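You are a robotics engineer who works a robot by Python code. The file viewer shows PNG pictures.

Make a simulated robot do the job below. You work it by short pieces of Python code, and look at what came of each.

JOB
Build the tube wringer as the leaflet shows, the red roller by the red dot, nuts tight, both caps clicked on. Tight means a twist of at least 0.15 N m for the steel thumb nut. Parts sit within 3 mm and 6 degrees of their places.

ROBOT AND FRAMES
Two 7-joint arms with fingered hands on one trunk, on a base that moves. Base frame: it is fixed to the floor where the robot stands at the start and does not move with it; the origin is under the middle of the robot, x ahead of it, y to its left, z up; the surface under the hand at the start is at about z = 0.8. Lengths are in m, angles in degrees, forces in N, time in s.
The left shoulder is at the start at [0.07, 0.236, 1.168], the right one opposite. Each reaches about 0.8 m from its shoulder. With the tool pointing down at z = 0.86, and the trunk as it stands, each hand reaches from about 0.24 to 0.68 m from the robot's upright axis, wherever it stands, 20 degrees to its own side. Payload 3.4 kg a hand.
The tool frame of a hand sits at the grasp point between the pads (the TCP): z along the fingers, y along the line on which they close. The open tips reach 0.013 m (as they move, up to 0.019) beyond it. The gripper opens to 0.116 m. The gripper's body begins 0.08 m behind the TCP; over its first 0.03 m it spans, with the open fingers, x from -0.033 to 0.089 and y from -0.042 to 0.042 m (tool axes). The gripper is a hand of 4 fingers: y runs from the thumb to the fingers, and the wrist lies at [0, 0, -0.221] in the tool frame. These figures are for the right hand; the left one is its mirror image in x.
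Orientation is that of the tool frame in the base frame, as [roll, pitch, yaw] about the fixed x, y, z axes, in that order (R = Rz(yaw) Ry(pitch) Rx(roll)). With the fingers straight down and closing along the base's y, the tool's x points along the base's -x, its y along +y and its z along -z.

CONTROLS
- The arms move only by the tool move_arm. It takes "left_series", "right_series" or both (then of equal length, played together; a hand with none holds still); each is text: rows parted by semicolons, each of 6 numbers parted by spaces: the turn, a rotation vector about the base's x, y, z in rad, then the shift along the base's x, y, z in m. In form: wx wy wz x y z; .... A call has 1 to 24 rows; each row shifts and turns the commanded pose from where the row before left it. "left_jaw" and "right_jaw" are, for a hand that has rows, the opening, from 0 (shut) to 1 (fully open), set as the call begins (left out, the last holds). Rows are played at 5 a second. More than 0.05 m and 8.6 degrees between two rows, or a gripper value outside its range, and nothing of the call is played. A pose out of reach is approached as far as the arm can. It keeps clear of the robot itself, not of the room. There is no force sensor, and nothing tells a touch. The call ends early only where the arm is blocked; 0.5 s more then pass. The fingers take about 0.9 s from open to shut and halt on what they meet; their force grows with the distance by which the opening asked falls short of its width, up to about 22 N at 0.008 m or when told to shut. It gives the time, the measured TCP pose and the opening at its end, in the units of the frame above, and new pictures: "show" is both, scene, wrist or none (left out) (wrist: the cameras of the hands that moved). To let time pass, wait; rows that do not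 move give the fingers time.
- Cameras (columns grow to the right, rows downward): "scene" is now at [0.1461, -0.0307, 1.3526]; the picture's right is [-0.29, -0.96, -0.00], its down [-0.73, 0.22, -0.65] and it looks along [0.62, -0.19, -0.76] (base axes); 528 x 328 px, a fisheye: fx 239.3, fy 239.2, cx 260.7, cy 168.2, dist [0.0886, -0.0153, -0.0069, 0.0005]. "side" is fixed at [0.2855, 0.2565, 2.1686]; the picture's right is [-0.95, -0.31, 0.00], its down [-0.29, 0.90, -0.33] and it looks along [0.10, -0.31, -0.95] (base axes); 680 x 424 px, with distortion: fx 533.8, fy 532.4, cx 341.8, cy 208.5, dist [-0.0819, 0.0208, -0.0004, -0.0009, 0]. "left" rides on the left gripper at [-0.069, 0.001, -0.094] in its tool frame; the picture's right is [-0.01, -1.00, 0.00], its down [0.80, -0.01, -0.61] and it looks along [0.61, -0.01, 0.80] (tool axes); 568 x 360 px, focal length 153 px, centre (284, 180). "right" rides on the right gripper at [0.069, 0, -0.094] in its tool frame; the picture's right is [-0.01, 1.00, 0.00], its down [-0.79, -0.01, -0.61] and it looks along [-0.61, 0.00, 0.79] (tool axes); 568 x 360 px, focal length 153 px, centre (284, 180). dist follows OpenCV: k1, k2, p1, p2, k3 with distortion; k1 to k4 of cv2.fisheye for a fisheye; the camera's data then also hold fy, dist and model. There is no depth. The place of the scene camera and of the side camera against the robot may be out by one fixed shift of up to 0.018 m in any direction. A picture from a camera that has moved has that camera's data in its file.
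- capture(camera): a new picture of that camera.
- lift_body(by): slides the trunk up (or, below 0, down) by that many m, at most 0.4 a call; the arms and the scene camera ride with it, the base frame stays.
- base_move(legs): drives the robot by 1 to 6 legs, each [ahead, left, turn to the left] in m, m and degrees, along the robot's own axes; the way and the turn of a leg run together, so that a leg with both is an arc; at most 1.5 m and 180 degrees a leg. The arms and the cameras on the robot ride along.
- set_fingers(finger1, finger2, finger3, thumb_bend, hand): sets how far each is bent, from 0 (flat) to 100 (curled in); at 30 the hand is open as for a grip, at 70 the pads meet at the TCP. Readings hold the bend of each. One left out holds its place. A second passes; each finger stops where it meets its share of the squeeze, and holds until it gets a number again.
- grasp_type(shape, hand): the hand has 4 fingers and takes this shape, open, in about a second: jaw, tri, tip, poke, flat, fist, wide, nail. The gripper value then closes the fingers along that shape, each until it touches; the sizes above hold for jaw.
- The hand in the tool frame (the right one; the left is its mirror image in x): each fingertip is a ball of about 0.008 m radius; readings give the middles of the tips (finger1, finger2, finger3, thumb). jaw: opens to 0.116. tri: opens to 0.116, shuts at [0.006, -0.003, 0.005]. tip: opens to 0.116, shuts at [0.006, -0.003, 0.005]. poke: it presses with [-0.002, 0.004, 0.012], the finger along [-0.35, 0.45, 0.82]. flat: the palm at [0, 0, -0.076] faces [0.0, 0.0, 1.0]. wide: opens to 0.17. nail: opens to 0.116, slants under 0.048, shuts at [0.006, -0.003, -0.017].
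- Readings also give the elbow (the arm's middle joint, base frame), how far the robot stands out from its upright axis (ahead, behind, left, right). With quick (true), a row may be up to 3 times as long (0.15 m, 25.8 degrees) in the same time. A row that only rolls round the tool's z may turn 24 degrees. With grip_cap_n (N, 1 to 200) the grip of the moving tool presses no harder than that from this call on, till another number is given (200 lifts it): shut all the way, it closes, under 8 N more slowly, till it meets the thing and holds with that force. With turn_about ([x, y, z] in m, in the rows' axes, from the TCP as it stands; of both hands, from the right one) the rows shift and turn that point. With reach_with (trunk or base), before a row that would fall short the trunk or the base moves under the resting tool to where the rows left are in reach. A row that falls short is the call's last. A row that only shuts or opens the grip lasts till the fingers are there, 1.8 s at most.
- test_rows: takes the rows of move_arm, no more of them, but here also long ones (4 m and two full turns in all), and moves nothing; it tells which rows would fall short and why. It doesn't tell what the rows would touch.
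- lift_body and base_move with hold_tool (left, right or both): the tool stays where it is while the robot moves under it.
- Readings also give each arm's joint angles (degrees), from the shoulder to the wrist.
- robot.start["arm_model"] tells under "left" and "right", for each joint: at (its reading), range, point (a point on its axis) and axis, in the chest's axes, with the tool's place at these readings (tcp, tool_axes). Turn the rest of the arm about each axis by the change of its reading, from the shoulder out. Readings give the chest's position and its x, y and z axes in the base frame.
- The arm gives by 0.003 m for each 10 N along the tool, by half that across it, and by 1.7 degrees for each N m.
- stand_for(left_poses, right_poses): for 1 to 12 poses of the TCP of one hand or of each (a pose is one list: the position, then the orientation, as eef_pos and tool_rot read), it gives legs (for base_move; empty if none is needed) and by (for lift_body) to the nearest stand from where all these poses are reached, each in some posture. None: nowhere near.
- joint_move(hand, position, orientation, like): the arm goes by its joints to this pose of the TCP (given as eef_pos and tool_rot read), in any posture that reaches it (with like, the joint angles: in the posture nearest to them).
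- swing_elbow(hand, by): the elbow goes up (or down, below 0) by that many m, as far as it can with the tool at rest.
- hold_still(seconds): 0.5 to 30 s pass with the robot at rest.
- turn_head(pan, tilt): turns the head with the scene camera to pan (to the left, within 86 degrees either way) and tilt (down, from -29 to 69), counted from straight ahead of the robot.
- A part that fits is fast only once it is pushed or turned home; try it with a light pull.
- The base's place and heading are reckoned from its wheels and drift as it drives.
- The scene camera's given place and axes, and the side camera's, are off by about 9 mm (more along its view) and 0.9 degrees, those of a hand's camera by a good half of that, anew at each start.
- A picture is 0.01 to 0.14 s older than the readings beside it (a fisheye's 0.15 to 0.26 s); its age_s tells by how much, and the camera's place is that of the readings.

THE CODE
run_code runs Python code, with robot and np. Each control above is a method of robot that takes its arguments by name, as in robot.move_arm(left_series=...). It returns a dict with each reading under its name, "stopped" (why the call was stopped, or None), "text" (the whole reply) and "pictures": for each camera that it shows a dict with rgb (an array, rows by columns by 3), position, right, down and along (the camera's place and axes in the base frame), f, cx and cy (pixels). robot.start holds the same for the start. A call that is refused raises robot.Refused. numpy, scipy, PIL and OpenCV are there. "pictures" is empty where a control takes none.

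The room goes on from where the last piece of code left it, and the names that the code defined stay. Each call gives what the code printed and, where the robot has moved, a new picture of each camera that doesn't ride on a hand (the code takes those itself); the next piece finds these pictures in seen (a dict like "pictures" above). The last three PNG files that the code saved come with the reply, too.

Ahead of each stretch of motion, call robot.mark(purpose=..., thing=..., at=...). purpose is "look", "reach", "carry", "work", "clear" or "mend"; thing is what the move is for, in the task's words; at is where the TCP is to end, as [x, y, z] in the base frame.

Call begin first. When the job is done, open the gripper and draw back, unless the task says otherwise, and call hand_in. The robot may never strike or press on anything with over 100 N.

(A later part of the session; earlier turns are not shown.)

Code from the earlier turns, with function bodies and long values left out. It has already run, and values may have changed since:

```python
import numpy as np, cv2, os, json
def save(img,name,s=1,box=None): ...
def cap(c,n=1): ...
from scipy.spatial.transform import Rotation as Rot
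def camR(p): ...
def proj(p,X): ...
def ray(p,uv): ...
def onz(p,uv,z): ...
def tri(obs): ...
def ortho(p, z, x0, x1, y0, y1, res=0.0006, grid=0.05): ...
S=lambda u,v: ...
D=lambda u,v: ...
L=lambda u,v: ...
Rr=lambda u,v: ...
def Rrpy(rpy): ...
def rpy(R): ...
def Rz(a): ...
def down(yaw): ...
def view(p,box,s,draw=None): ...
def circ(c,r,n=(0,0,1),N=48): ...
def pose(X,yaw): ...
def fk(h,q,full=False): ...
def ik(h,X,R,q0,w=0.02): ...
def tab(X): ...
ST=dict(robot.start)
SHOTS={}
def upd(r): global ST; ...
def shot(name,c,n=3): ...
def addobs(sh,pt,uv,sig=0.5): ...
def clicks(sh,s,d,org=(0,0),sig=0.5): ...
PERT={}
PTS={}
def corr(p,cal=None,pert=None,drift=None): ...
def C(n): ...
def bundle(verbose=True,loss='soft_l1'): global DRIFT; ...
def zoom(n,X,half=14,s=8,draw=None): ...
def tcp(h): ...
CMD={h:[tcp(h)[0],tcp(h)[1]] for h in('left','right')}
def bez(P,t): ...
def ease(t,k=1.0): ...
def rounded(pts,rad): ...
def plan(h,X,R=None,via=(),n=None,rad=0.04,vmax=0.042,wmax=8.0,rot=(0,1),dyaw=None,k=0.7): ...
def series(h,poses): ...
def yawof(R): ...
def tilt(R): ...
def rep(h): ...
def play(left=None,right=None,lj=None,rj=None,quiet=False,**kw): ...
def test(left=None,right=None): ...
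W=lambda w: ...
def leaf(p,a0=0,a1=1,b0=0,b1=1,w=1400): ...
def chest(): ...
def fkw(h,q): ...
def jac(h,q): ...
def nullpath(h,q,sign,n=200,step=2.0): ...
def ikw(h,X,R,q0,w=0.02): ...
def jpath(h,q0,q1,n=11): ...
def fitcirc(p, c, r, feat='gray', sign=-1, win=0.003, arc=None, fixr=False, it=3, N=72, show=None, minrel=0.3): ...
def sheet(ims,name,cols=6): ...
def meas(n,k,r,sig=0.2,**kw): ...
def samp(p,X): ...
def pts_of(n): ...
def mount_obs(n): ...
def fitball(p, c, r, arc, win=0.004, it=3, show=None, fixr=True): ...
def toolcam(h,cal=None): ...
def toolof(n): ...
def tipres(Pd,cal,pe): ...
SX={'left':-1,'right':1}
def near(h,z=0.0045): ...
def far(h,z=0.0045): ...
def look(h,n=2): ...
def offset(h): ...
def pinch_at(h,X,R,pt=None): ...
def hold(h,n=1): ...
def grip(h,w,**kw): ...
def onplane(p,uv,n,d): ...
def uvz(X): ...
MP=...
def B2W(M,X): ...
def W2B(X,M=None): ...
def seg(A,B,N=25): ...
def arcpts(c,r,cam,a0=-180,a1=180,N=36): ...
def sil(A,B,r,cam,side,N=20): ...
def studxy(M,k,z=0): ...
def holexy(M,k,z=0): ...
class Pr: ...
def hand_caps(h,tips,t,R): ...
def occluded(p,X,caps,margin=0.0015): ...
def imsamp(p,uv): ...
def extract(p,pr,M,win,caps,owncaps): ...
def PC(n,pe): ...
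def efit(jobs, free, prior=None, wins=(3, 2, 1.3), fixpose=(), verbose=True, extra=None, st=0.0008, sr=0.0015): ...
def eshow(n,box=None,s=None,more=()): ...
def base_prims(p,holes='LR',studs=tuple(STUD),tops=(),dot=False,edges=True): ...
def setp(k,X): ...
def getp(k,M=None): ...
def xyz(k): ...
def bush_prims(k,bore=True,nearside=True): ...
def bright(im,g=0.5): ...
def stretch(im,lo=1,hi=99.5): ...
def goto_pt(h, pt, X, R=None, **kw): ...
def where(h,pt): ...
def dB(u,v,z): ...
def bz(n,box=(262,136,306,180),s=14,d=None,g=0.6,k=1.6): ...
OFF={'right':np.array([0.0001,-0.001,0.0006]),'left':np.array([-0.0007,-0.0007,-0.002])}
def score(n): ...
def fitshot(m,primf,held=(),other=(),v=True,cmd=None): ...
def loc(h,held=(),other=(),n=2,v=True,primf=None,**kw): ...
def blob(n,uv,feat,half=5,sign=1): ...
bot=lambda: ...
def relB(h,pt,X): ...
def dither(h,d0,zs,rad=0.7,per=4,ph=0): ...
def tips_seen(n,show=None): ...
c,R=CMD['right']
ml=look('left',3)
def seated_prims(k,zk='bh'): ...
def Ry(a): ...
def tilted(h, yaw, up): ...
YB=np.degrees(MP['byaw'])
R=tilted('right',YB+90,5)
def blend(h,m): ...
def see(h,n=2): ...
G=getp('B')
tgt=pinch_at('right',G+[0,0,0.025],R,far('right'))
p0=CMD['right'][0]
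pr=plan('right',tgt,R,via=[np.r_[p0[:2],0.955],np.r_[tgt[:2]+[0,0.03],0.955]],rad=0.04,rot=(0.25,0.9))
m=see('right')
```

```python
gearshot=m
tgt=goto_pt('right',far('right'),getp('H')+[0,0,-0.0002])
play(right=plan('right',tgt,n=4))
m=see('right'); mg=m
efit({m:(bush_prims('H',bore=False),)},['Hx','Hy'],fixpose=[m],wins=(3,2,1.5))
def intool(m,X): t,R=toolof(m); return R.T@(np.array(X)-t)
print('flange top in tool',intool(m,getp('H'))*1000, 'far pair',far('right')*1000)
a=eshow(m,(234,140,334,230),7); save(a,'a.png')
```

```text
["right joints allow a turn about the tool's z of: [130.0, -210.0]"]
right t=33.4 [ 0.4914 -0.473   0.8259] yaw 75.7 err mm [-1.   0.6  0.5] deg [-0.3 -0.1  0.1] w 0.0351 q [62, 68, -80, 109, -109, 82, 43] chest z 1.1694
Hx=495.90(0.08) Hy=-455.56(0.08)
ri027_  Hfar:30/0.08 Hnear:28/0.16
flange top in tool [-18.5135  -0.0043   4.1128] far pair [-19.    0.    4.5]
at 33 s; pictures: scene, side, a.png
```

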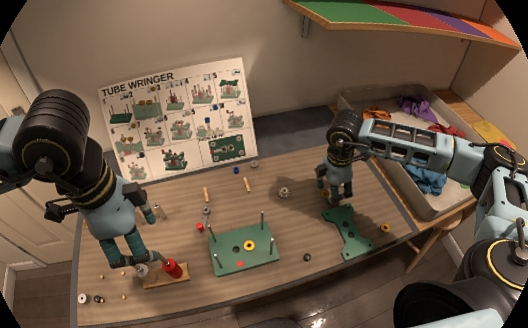

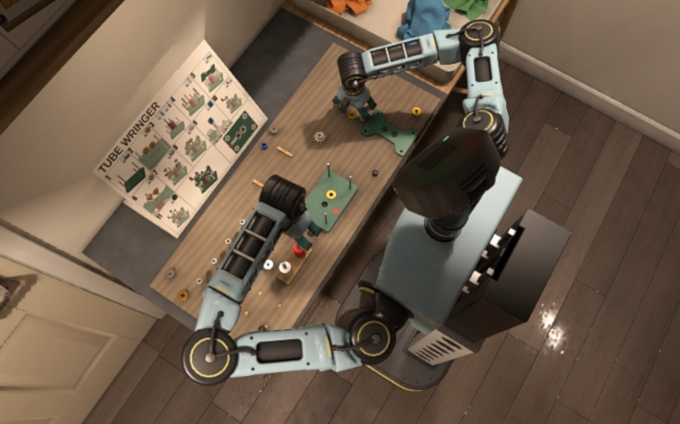

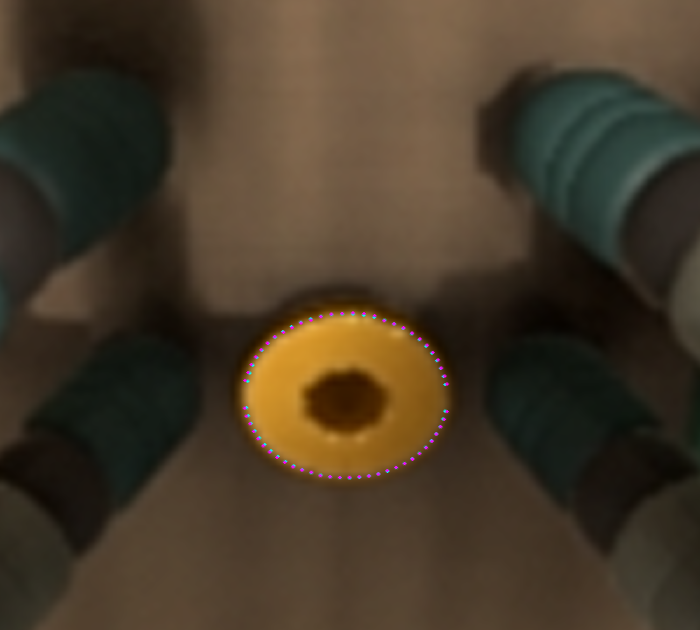

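```python
grip('right',0.019)
m1=see('right')
robot.mark(purpose='carry',thing='second brass bushing',at=pinch_at('right',holexy(MP,'L',0.01),CMD['right'][1],far('right')).tolist())
play(right=plan('right',CMD['right'][0]+[0,0,0.03],n=4))
m2=see('right'); print(ST['right_fingertips'])
sheet([bz(n,(259,170,309,220),9,k=1.1) for n in (mg,m1,m2)],'a.png',3)
```

```text
["right joints allow a turn about the tool's z of: [130.0, -210.0]"]
right t=34.6 [ 0.4916 -0.4731  0.826 ] yaw 75.7 err mm [-0.8  0.5  0.6] deg [-0.3 -0.1  0.1] w 0.0178 q [62, 68, -80, 109, -109, 82, 43] chest z 1.1694
["right joints allow a turn about the tool's z of: [130.0, -210.0]"]
right t=36.1 [ 0.4927 -0.4747  0.8543] yaw 75.7 err mm [ 0.3 -1.1 -1.1] deg [-0.4 -0.2  0.1] w 0.0197 q [65, 70, -78, 112, -106, 86, 43] chest z 1.1694
[[0.0192, 0.0171, 0.0049], [-0.019, 0.0187, 0.005], [-0.0196, -0.0184, 0.0053], [0.0189, -0.0173, 0.0038]]
at 36 s; pictures: scene, side, a.png
```

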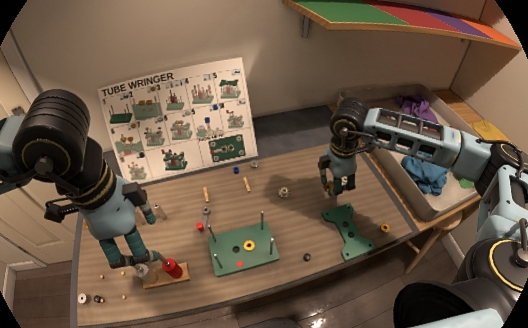

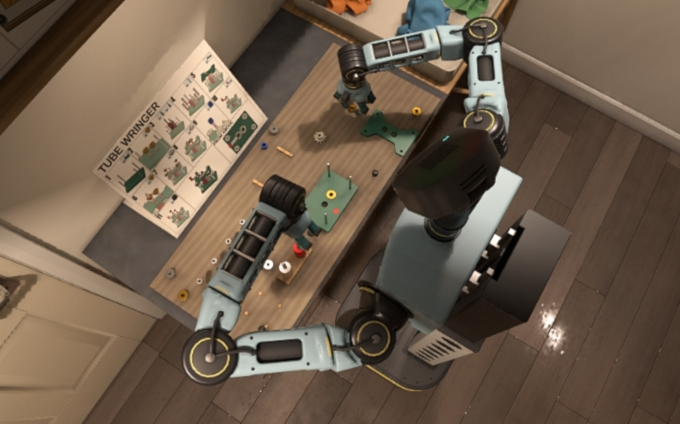

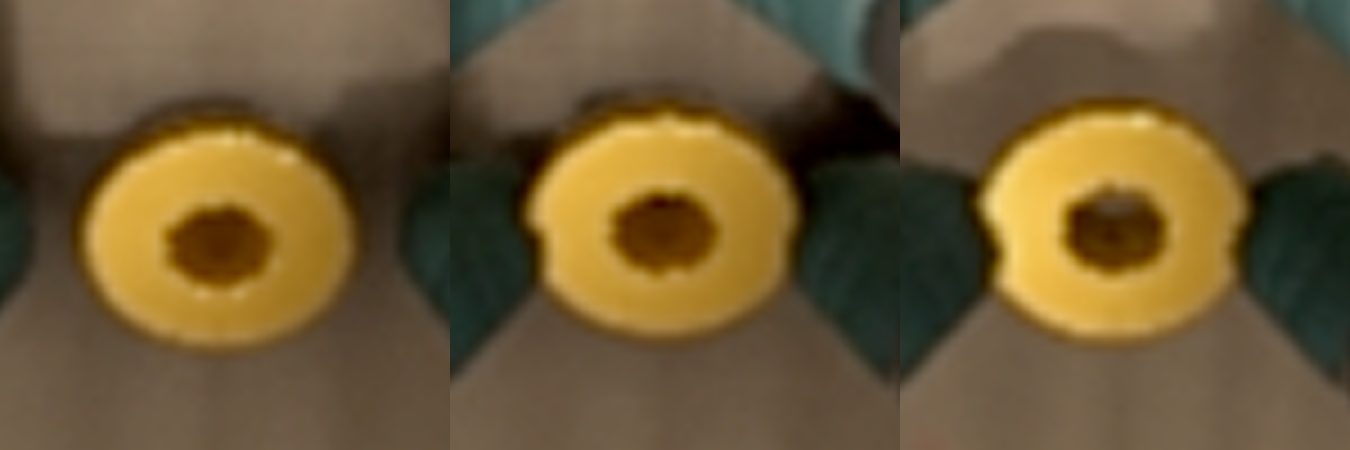

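```python
def axis(k,M=None):
    M=MP if M is None else M
    a=np.array([M.get(k+'tx',0),M.get(k+'ty',0),1.0]); return a/np.linalg.norm(a)
def arc3(c,a,r,cam,a0=-180,a1=180,N=36):
    e1=c-cam; e1=e1-a*(e1@a); e1/=np.linalg.norm(e1); e2=np.cross(a,e1); t=np.radians(np.linspace(a0,a1,N))
    return c+r*(np.outer(np.cos(t),e1)+np.outer(np.sin(t),e2))
def ring(k,r,dz=0,a0=-180,a1=180,N=40,**kw):
    rr=(lambda M:M[r]) if isinstance(r,str) else (lambda M:r)
    dd=(lambda M:-M[dz]) if isinstance(dz,str) else (lambda M:dz)
    kw.setdefault('own',True)
    return Pr('%s_o%s'%(k,r),lambda M,c:arc3(getp(k,M)+axis(k,M)*dd(M),axis(k,M),rr(M),c,a0,a1,N),**kw)
MP.update(Htx=0,Hty=0,fr=0.0127,fb=0.005)
prs=lambda:[ring('H','fr',feat='Y'),ring('H','fb',feat='Y',sig=0.5)]
efit({mg:(prs(),)},['Hx','Hy','fr','fb','Htx','Hty'],prior=dict(Htx=0.2,Hty=0.2),fixpose=[mg],wins=(2,1.3)); h0=intool(mg,getp('H')); print(h0*1000)
ims=[eshow(mg,(259,170,309,220),9)]
for m in (m1,m2):
    t,R=toolof(m); setp('H',t+R@(h0+[0.0013,0,0]))
    efit({m:(prs(),)},xyz('H')+['Htx','Hty'],prior=dict(Htx=0.2,Hty=0.2,Hz=0.0005),fixpose=[m],wins=(2,1.3)); print(intool(m,getp('H'))*1000, 'tilt uv',np.degrees(axis('H')@Rz(YB))[:2])
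    ims.append(eshow(m,(259,170,309,220),9))
sheet(ims,'a.png',3)
```

```text
Hx=495.83(0.07) Hy=-455.87(0.08) fr=12.95(0.09) fb=5.07(0.13) Htx=-0.97(0.91) Hty=-0.44(0.93)
ri027_  H_ofr:40/0.05 H_ofb:40/0.19
[-18.1965  -0.005    4.1413]
Hx=496.03(0.13) Hy=-457.78(0.33) Hz=820.56(0.45) Htx=-1.13(0.99) Hty=-0.31(0.75)
ri028_  H_ofr:31/0.05 H_ofb:40/0.16
[-16.3934  -0.544    4.0999] tilt uv [-1.0205 -0.5792]
Hx=496.29(0.13) Hy=-458.45(0.34) Hz=849.38(0.46) Htx=-2.10(1.12) Hty=-3.33(0.80)
ri029_  H_ofr:31/0.07 H_ofb:40/0.10
[-16.3907  -0.4761   4.2998] tilt uv [-1.2072 -3.738 ]
at 36 s; pictures: a.png
```

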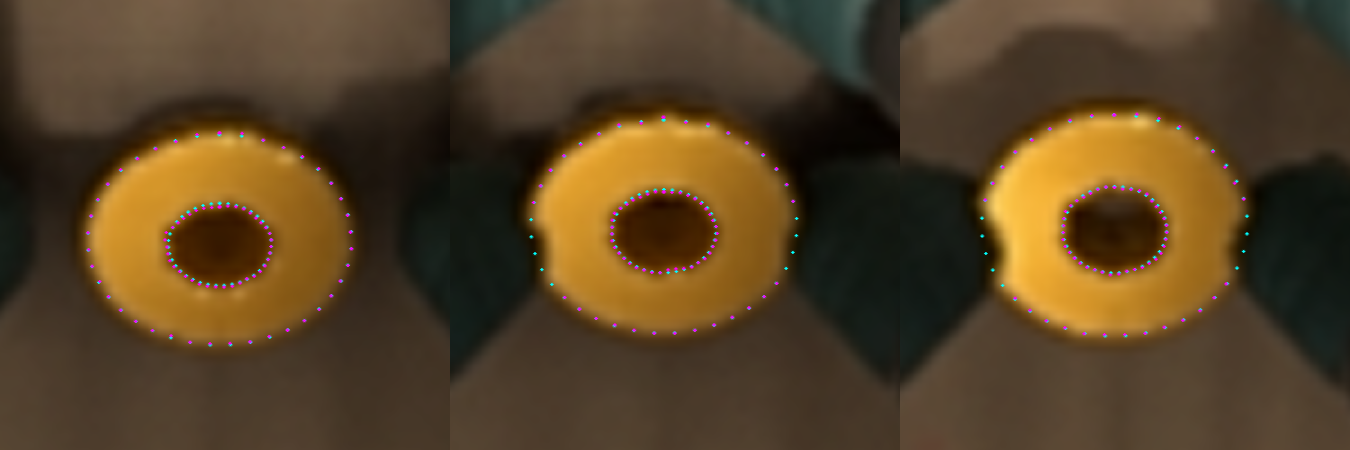

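```python
hB=intool(m2,getp('H')); t,R=toolof(m2); aB=R.T@axis('H')
R=tilted('right',YB+90,8.2); print('axis after',np.degrees(R@aB@Rz(YB)))
tipB=hB-aB*0.012
tgt=holexy(MP,'L',0.008)-R@tipB-np.array([0,-0.001,0.0003])
p0=CMD['right'][0]
pr=plan('right',tgt,R,via=[np.r_[p0[:2]+[0,0.02],0.955],np.r_[tgt[:2],0.955]],rad=0.04,rot=(0,0.6),n=16)
play(right=pr)
heldB=[(hB,hB-aB*0.002,0.0135,0.0135)]
OFF['right']=np.array([0,-0.001,0])
m=loc('right',heldB,tops=('FR','NR'),holes='')
def fitheld(m,h0,a0,prims,k='H',zs=0.0003,show=True,tiltfree=True):
    t,R=toolof(m); setp(k,t+R@h0); a=R@a0; MP[k+'tx'],MP[k+'ty']=a[0]/a[2],a[1]/a[2]
    efit({m:(prims,)},xyz(k)+([k+'tx',k+'ty'] if tiltfree else []),prior={k+'tx':0.05,k+'ty':0.05,k+'z':zs},fixpose=[m],wins=(2,1.3),verbose=show)
    print('in tool',(intool(m,getp(k))*1000).round(2),'tilt uv',np.degrees(axis(k)@Rz(YB))[:2].round(1))
    return intool(m,getp(k)),R.T@axis(k)
h1,a1=fitheld(m,hB,aB,prs())
print('barrel rel. hole',relB('right',h1-a1*0.012,holexy(MP,'L')))
save(eshow(m,(214,110,354,240),8),'a.png')
```

```text
axis after [-1.0412 -0.5642 57.2835]
["right joints allow a turn about the tool's z of: [80.0, -260.0]"]
right t=40.5 [ 0.4754 -0.1905  0.8481] yaw 75.6 err mm [-0.4 -0.4 -2.5] deg [ 0.3 -0.1  0. ] w 0.0192 q [78, 24, -98, 115, -105, 91, 92] chest z 1.1691

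ri030_ pert [ 1.52 -0.5  -0.35] [ 0.01  0.01 -0.02] sd [0.08 0.05 0.04] eu1:15/0.11 ev1:22/0.12 eu-1:15/0.13 ev-1:30/0.12 studFL:6/0.36 studFR:40/0.13 studNL:6/0.06 studNR:38/0.18 topFR:20/0.23 topNR:18/0.28
ri030_ score 251 true-cmd [-0.71 -1.02 -2.19]
Hx=479.52(0.11) Hy=-176.08(0.21) Hz=841.93(0.29) Htx=0.79(1.10) Hty=-1.10(0.72)
ri030_  H_ofr:30/0.09 H_ofb:38/0.14
in tool [-16.45  -0.54   4.3 ] tilt uv [ 1.  -0.9]
barrel rel. hole [-1.0151 -0.0356  5.5816]
at 41 s; pictures: scene, side, a.png
```

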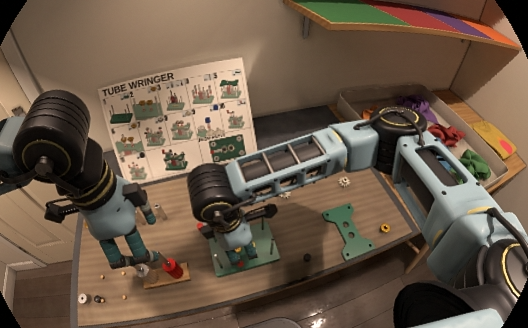

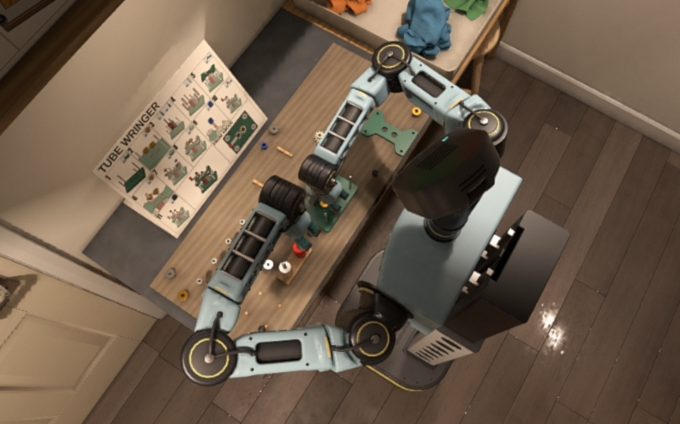

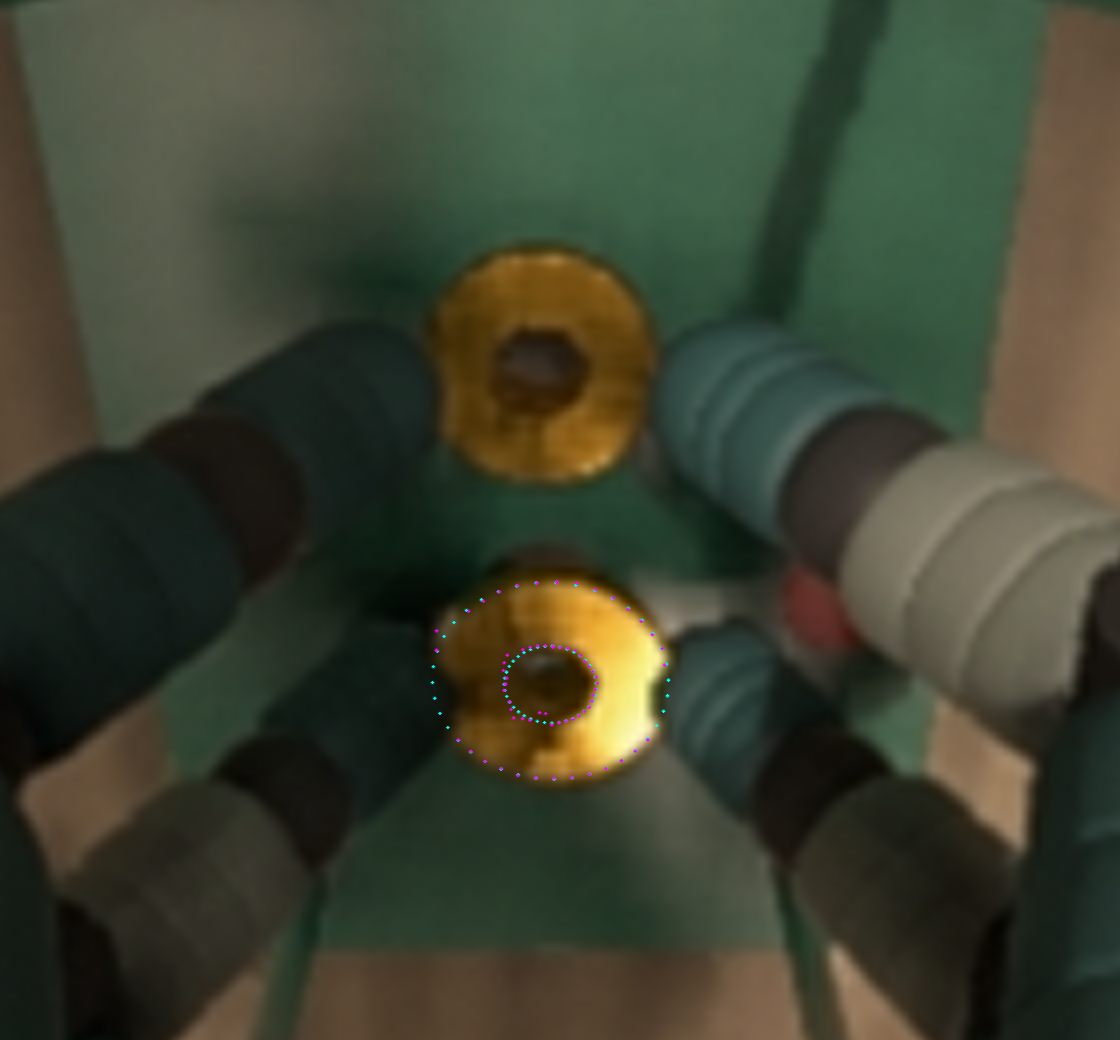

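```python
MEANOFF={'right':np.array([0.0,-0.001,0.0005]),'left':np.array([0,0,0.0005])}
def aim(h,pt,X,k=0.5,R=None):
    tg=goto_pt(h,pt,X,R); d=MEANOFF[h]-OFF[h]
    return tg-d*[k,k,0.9]
tipB=h1-a1*0.012; tipB[1]=h1[1]
tgt=aim('right',tipB,holexy(MP,'L',0.001)); print((tgt-CMD['right'][0])*1000)
play(right=plan('right',tgt,n=3))
m=loc('right',heldB,tops=('FR','NR'),holes='',v=False)
h1,a1=fitheld(m,h1,a1,prs(),show=False)
print('barrel rel. hole',relB('right',tipB,holexy(MP,'L')))
```

```text
[ 0.4387 -0.1735 -6.9991]
["right joints allow a turn about the tool's z of: [80.0, -260.0]"]
right t=41.7 [ 0.4767 -0.1907  0.8434] yaw 75.6 err mm [ 0.5 -0.4 -0.2] deg [ 0.2 -0.   0. ] w 0.0191 q [77, 24, -98, 114, -106, 91, 92] chest z 1.1691
ri031_ score 235 true-cmd [-0.49 -0.99 -0.98]
in tool [-16.61  -0.93   4.24] tilt uv [ 1.3 -2. ]
barrel rel. hole [-0.1719 -0.0156 -0.2164]
at 42 s; pictures: scene, side
```

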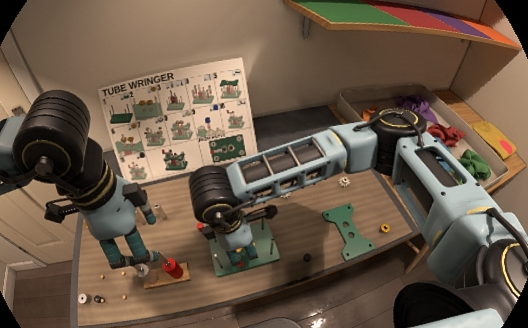

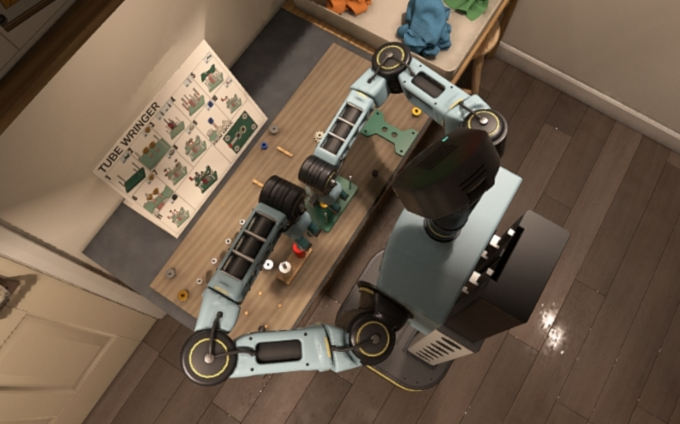

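```python
c,R=CMD['right']
play(right=plan('right',c+dB(-0.1,0,-3.8),n=3))
m=loc('right',heldB,tops=('FR','NR'),holes='',v=False)
h1,a1=fitheld(m,h1,a1,prs(),show=False)
d=relB('right',h1-a1*0.012,holexy(MP,'L')); print('barrel rel. hole',d)
if np.hypot(*d[:2])<0.9:
    robot.mark(purpose='clear',thing='second brass bushing',at=CMD['right'][0].tolist())
    play(right=hold('right',3),rj=W(0.036))
    m=loc('right',(),tops=('FR','NR'),holes='',v=False)
    MP.update(bh=0.004,bh2=0.004,ft=0.0012,fr=0.0127)
    efit({m:(seated_prims('R')+seated_prims('L','bh2'),)},['bh','bh2'],fixpose=[m],wins=(3,1.5))
    save(eshow(m,(224,120,344,230),9),'a.png')
```

```text
["right joints allow a turn about the tool's z of: [80.0, -260.0]"]
right t=42.8 [ 0.4763 -0.19    0.8417] yaw 75.6 err mm [0.2 0.3 1.9] deg [ 0.  -0.2  0. ] w 0.0192 q [77, 24, -98, 114, -106, 91, 92] chest z 1.1699
ri032_ score 232 true-cmd [-0.35 -1.05  2.12]
in tool [-16.67  -0.61   4.21] tilt uv [ 1.1 -1.9]
barrel rel. hole [-0.1889  0.4098 -0.8407]
["right joints allow a turn about the tool's z of: [80.0, -260.0]"]
right t=44.3 [ 0.4761 -0.1902  0.8413] yaw 75.7 err mm [-0.   0.1  1.5] deg [ 0.1 -0.   0.1] w 0.0362 q [77, 24, -98, 114, -106, 91, 92] chest z 1.1698
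ri033_ score 269 true-cmd [-0.56 -0.14  1.7 ]
bh=3.68(0.15) bh2=3.47(0.14)
ri033_  sfarR:30/0.10 snearR:28/0.17 sfarL:30/0.31 snearL:28/0.44
at 44 s; pictures: scene, side, a.png
```

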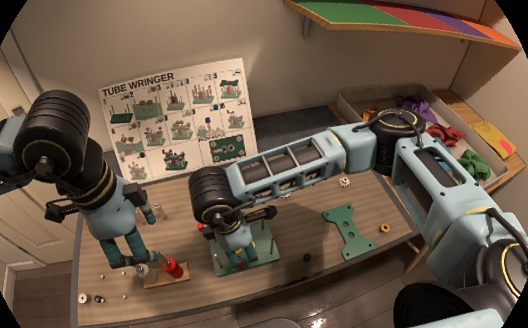

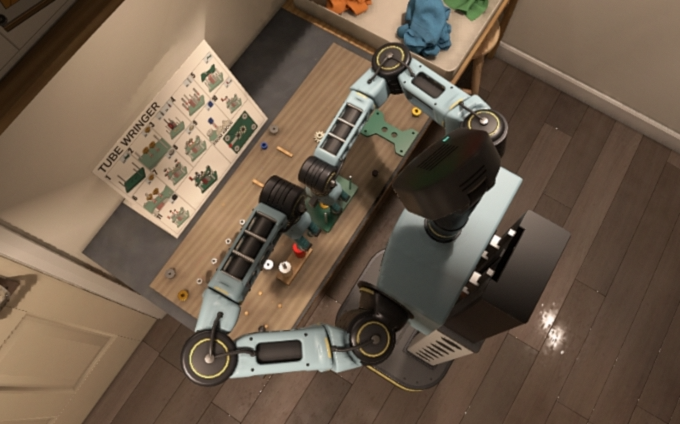

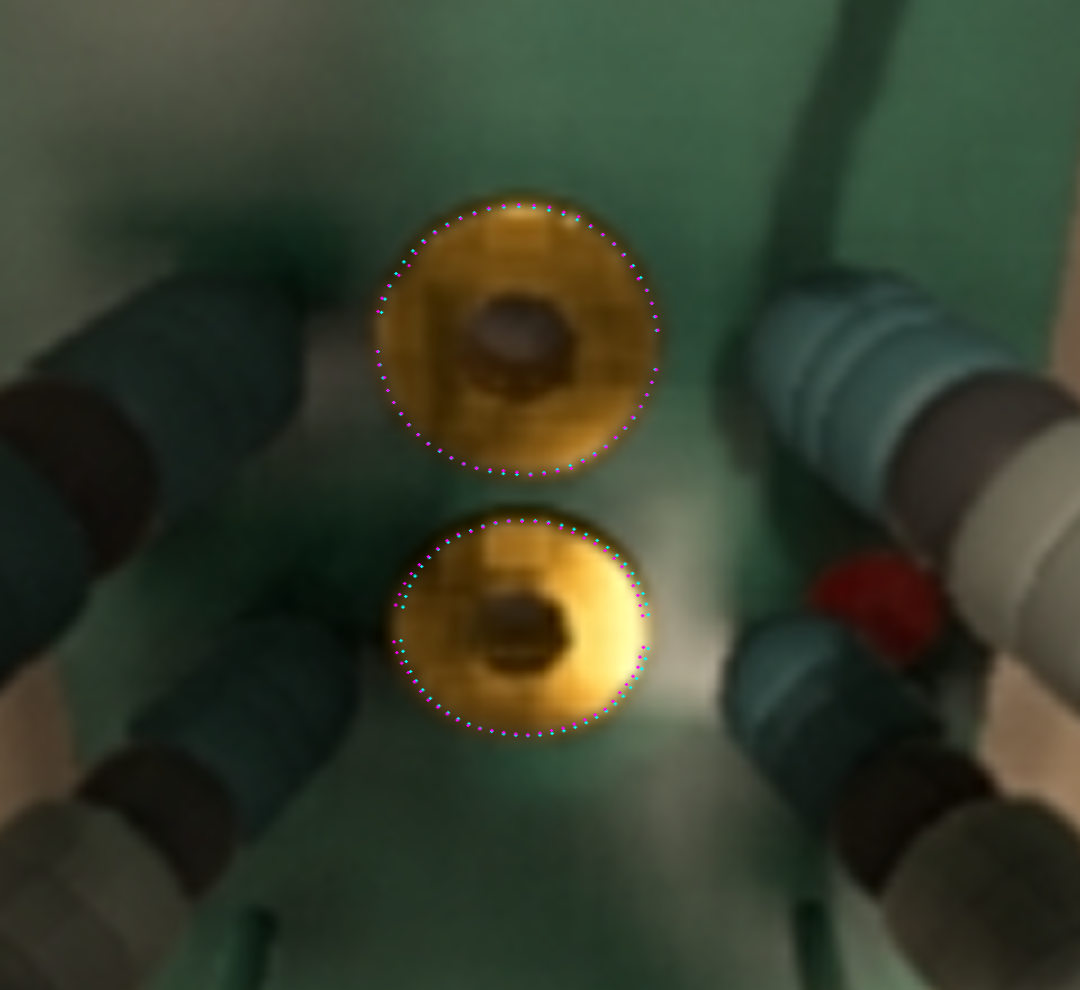

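```python
ml=look('left',4); PERT[ml]=np.zeros(6)
efit({ml:(base_prims(C(ml),holes='',studs=()),)},[],wins=(2,1.3))
a=view(C(ml),(250,40,320,160),10)
b=view(C('ri014_'),(265,205,335,305),12)
save(np.hstack([a,b]),'a.png')
for n in ['le2',ml]:
    p=C(n)
    print(n,onz(p,proj(p,PTS['redtop']),0.949))
ims=[zoom(n,PTS['redtop']+[0.007,0.03,-0.07],42,8) for n in ['sc0','sc1','le0','si1']]
sheet(ims,'b.png',2)
```

```text
le034_ pert [ 0.69 -0.01 -0.25] [ 0.01 -0.04  0.05] sd [0.51 0.55 0.71] eu1:21/0.27 ev1:30/0.17 eu-1:29/0.24 ev-1:6/0.64
le2 [ 0.4967 -0.0316  0.949 ]
le034_ [ 0.4967 -0.0316  0.949 ]
at 44 s; pictures: a.png, b.png
```

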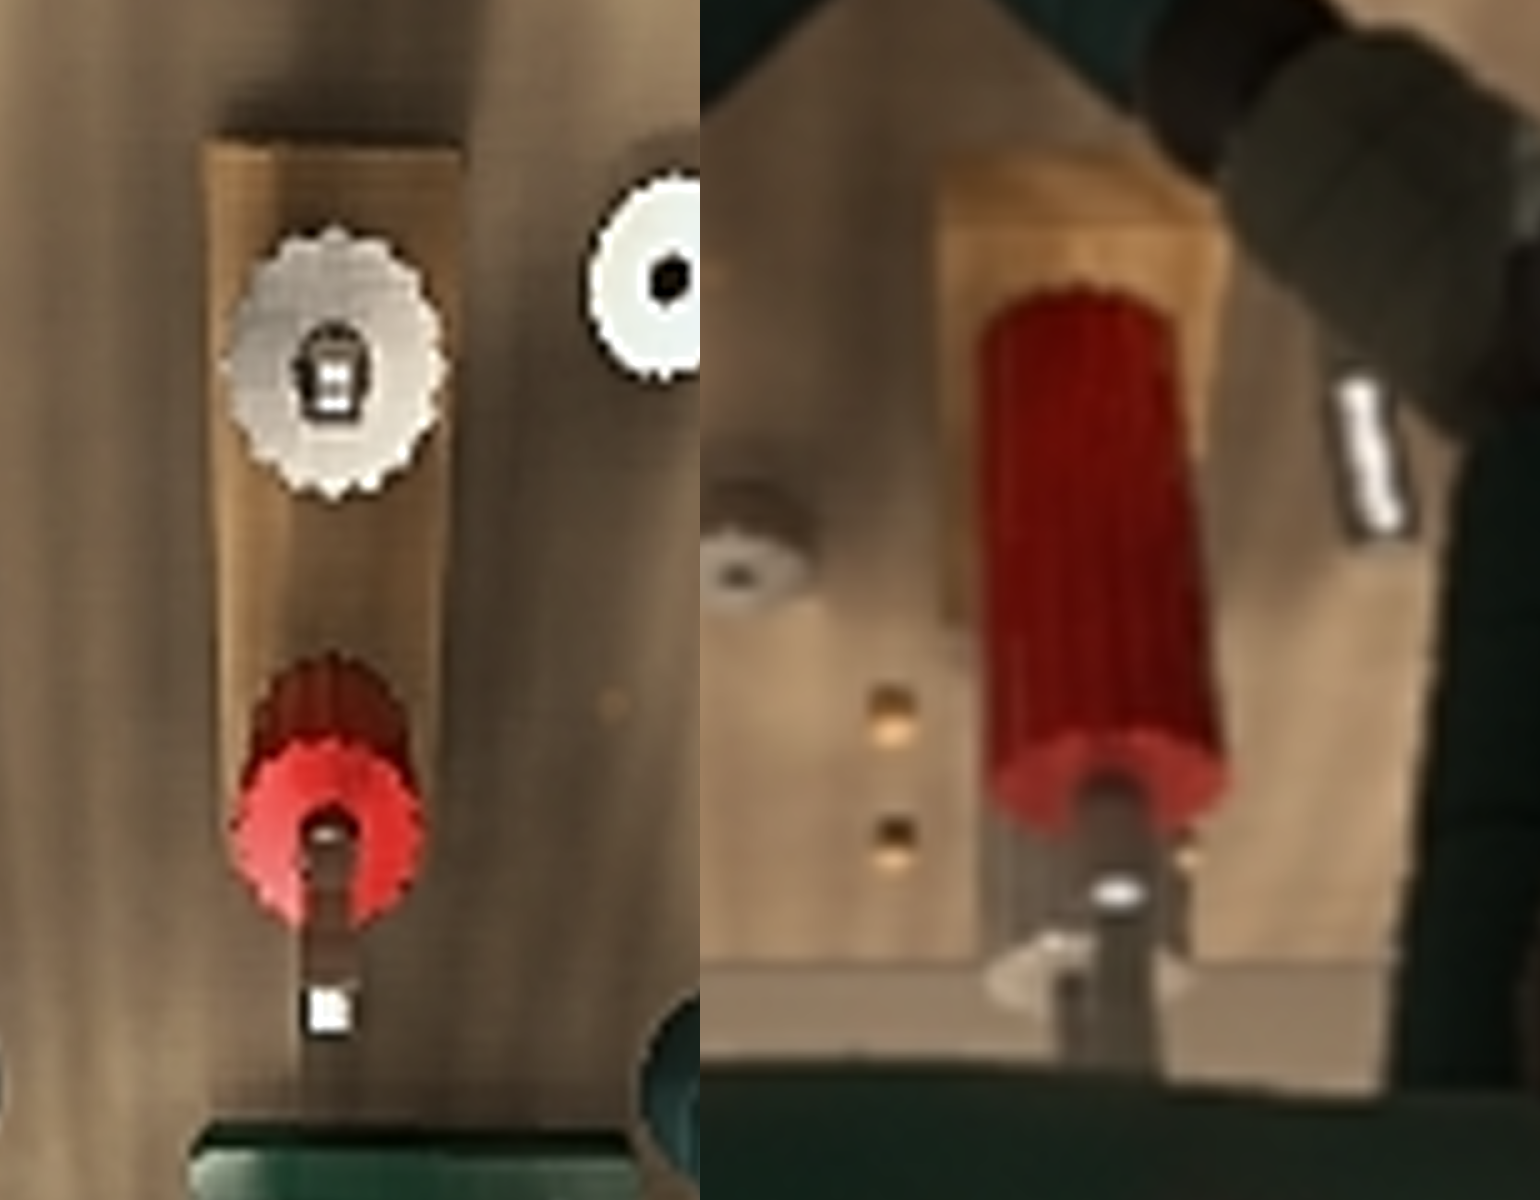

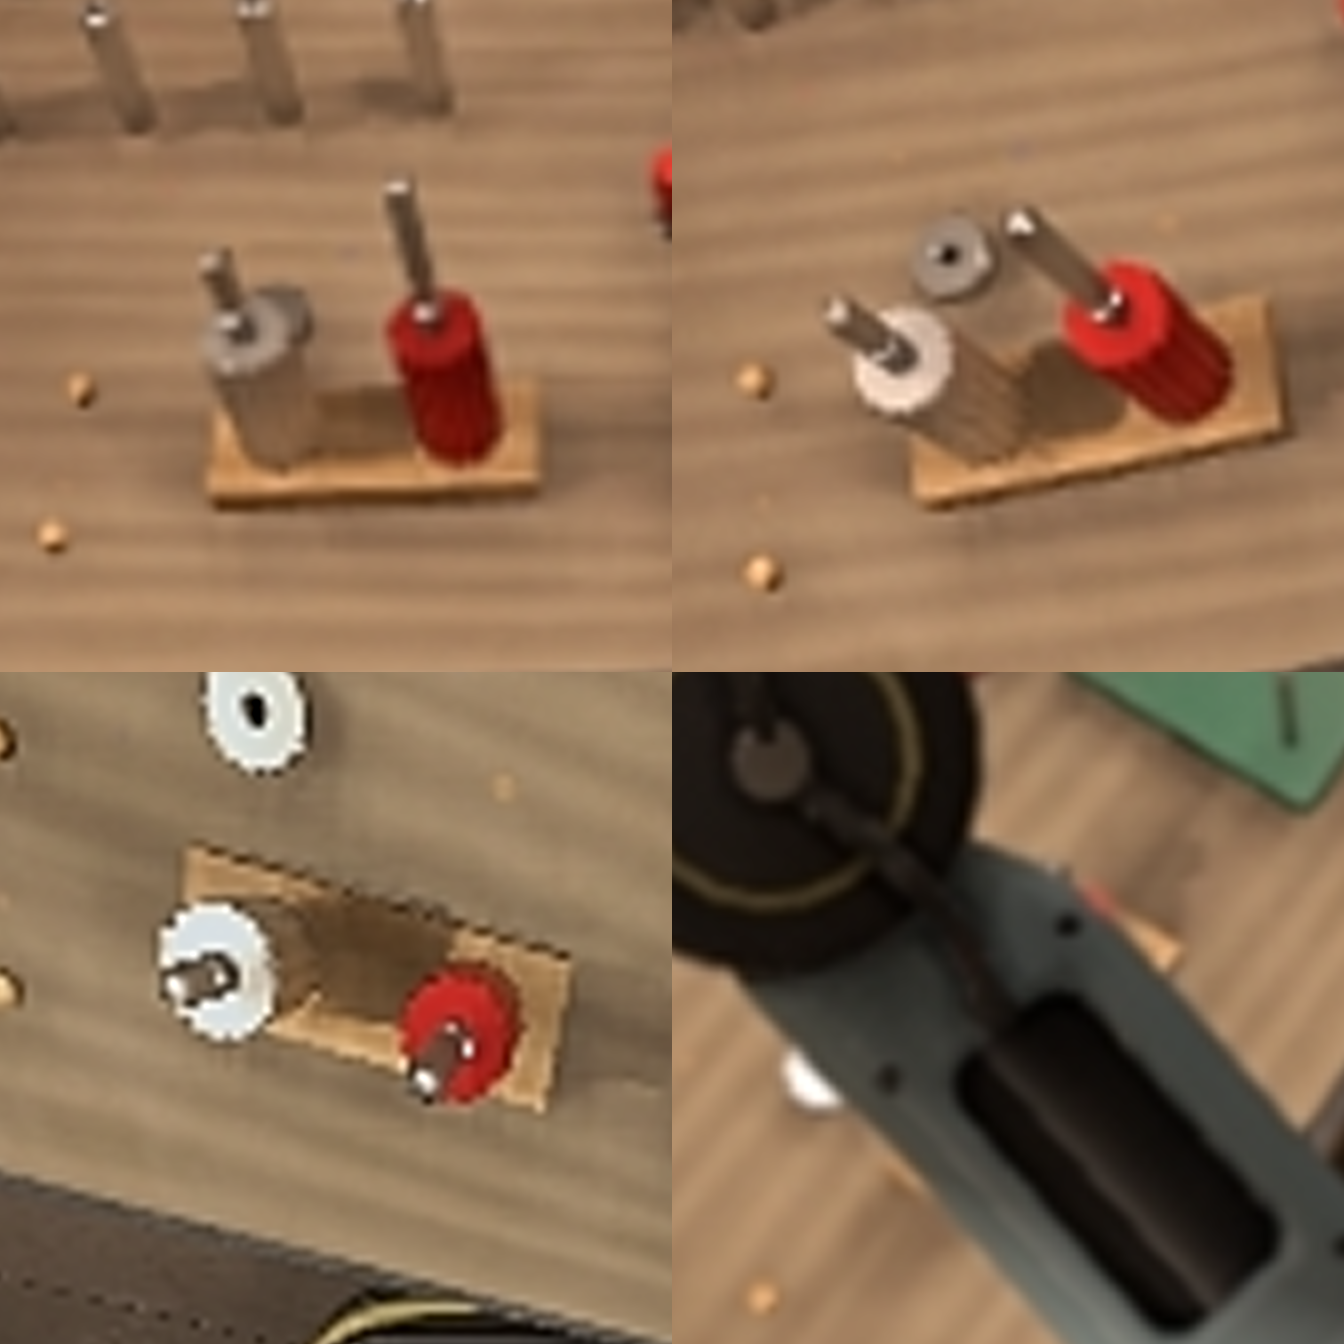

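```python
def side(k,r,z0,z1,N=20,sides=(1,-1),**kw):
    rr=(lambda M:M[r]) if isinstance(r,str) else (lambda M:r)
    kw.setdefault('own',True)
    return [Pr('%s_s%s'%(k,r),lambda M,c,s=s:sil(getp(k,M)+axis(k,M)*z0,getp(k,M)+axis(k,M)*z1,rr(M),c,s,N),**kw) for s in sides]
X,e=tri([(C(ml),np.array([250+328/10-.45,40+835/10-.45])),(C('ri014_'),np.array([265+(1108-700)/12-.45,205+783/12-.45]))]); print(X,e)
setp('RR',X); setp('RG',onz(C(ml),[250+335/10-.45,40+365/10-.45],X[2]))
MP.update(rr=0.0143,rl=0.06,rs=0.0045)
jobs={ml:([ring('RR','rr',0,30,330),ring('RR','rr','rl',130,230,16),ring('RG','rr')],),
 'ri014_':([ring('RR','rr',0,40,320),ring('RR','rr','rl',110,250,20)]+side('RR','rr',-0.055,-0.004),heldB[:0])}
efit(jobs,xyz('RR')+['RGx','RGy','rr','rl'],fixpose=list(jobs),wins=(3,2,1.3))
print(W2B(getp('RR')),W2B(getp('RG')),W2B(PTS['redtop']),W2B(PTS['greytop']))
save(np.hstack([eshow(ml,(250,40,320,160),10),eshow('ri014_',(265,205,335,305),12)]),'a.png')
p=C('ri014_')
for nm,(u,v) in dict(shoulder=(1118,892),standtop=(1085,230),standbot=(1085,150)).items():
    uv=[265+(u-700)/12-.45,205+v/12-.45]
    nrm=Rz(YB)[:,1]; print(nm,onplane(p,uv,nrm,nrm@getp('RR')-(0.004 if nm=='shoulder' else 0.024)))
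```

```text
[ 0.4969 -0.0315  0.8822] [[-0.0, 0.0], [-0.0, 0.0]]
RRx=496.93(0.08) RRy=-31.74(0.13) RRz=882.40(0.13) RGx=512.01(0.15) RGy=25.98(0.12) rr=14.06(0.06) rl=58.56(0.27)
le034_  RR_orr:56/0.16 RG_orr:37/0.29
ri014_  RR_orr:55/0.10 RR_srr:40/0.15
[-0.0198  0.1595  0.058 ] [-0.0196  0.2191  0.0578] [-0.0201  0.1596  0.1248] [-0.02    0.22    0.0954]
shoulder [ 0.4959 -0.0356  0.8951]
standtop [ 0.4907 -0.0549  0.822 ]
standbot [ 0.4899 -0.0547  0.8085]
at 44 s; pictures: a.png
```

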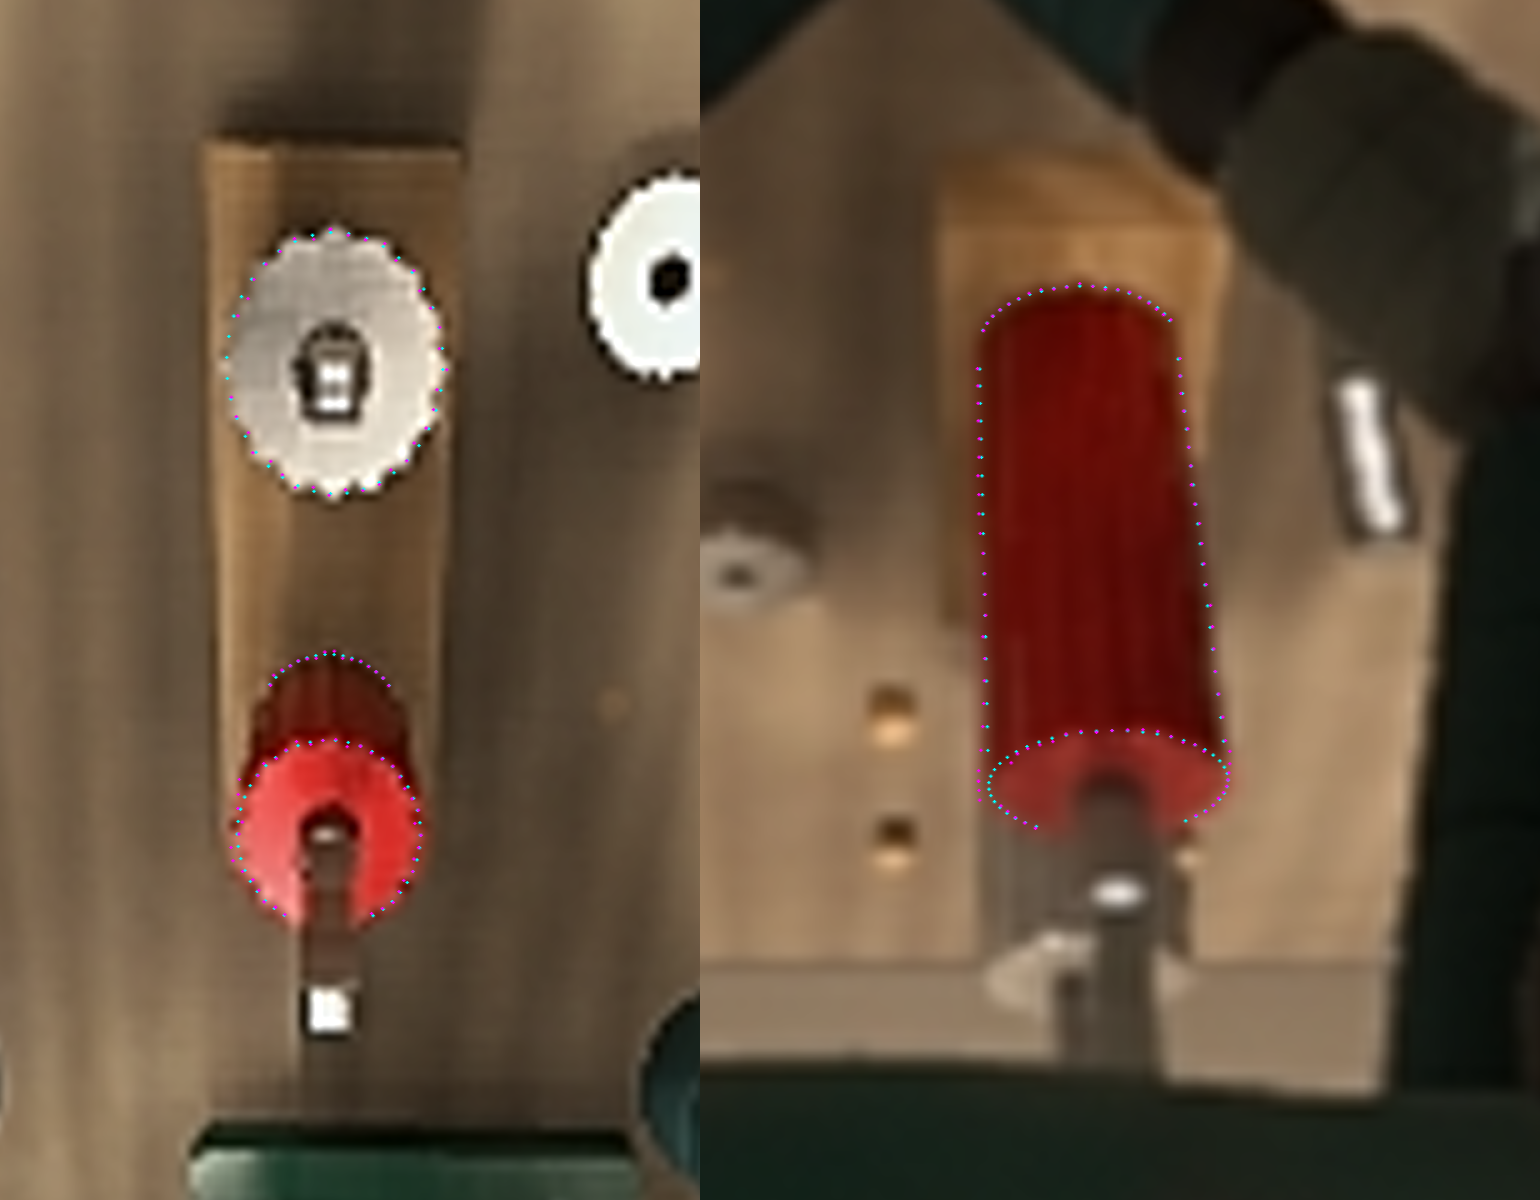

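```python
def rect(p,c,half=0.022,px=500,yaw=None):
    # top view round c, up = +u, left = +v
    if isinstance(p,str): p=C(p)
    Q=Rz(YB if yaw is None else yaw); a=np.linspace(half,-half,px); U,V=np.meshgrid(a,a,indexing='ij')
    X=np.array(c)+np.stack([U,V,0*U],-1)@Q.T
    uv=proj(p,X.reshape(-1,3)).astype(np.float32)
    return cv2.remap(p['rgb'],uv[:,0].reshape(px,px),uv[:,1].reshape(px,px),cv2.INTER_LANCZOS4)
o=[(C(n),np.array(uv)/2.5-.3) for n,uv in [('ri3',(547,387)),('ri4',(533,393)),('ri011_',(439,425)),('ri013_',(500,367))]]
XA_,e=tri(o); print('gearA hub top',XA_,e)
XB_=onz(C(gearshot),[150+485/4.815-.4,60+207/4.815-.4],XA_[2]); print(XB_,PTS['gearB'])
ims=[rect(gearshot,XB_),rect(gearshot,XB_-[0,0,0.010]),rect('ri027_',XB_),rect('ri011_',XA_),rect('ri013_',XA_-[0,0,0.010]),rect('ri4',XA_)]
sheet(ims,'a.png',3)
save(leaf(C('ri011_'),0.62,0.97,0.68,0.98,1200),'b.png')
```

```text
gearA hub top [ 0.559  -0.3631  0.8247] [[0.3, -0.0], [-0.1, -0.5], [-0.1, -0.0], [-0.1, 0.6]]
[ 0.4983 -0.5324  0.8247] [ 0.4975 -0.5336  0.8238]
at 44 s; pictures: a.png, b.png
```

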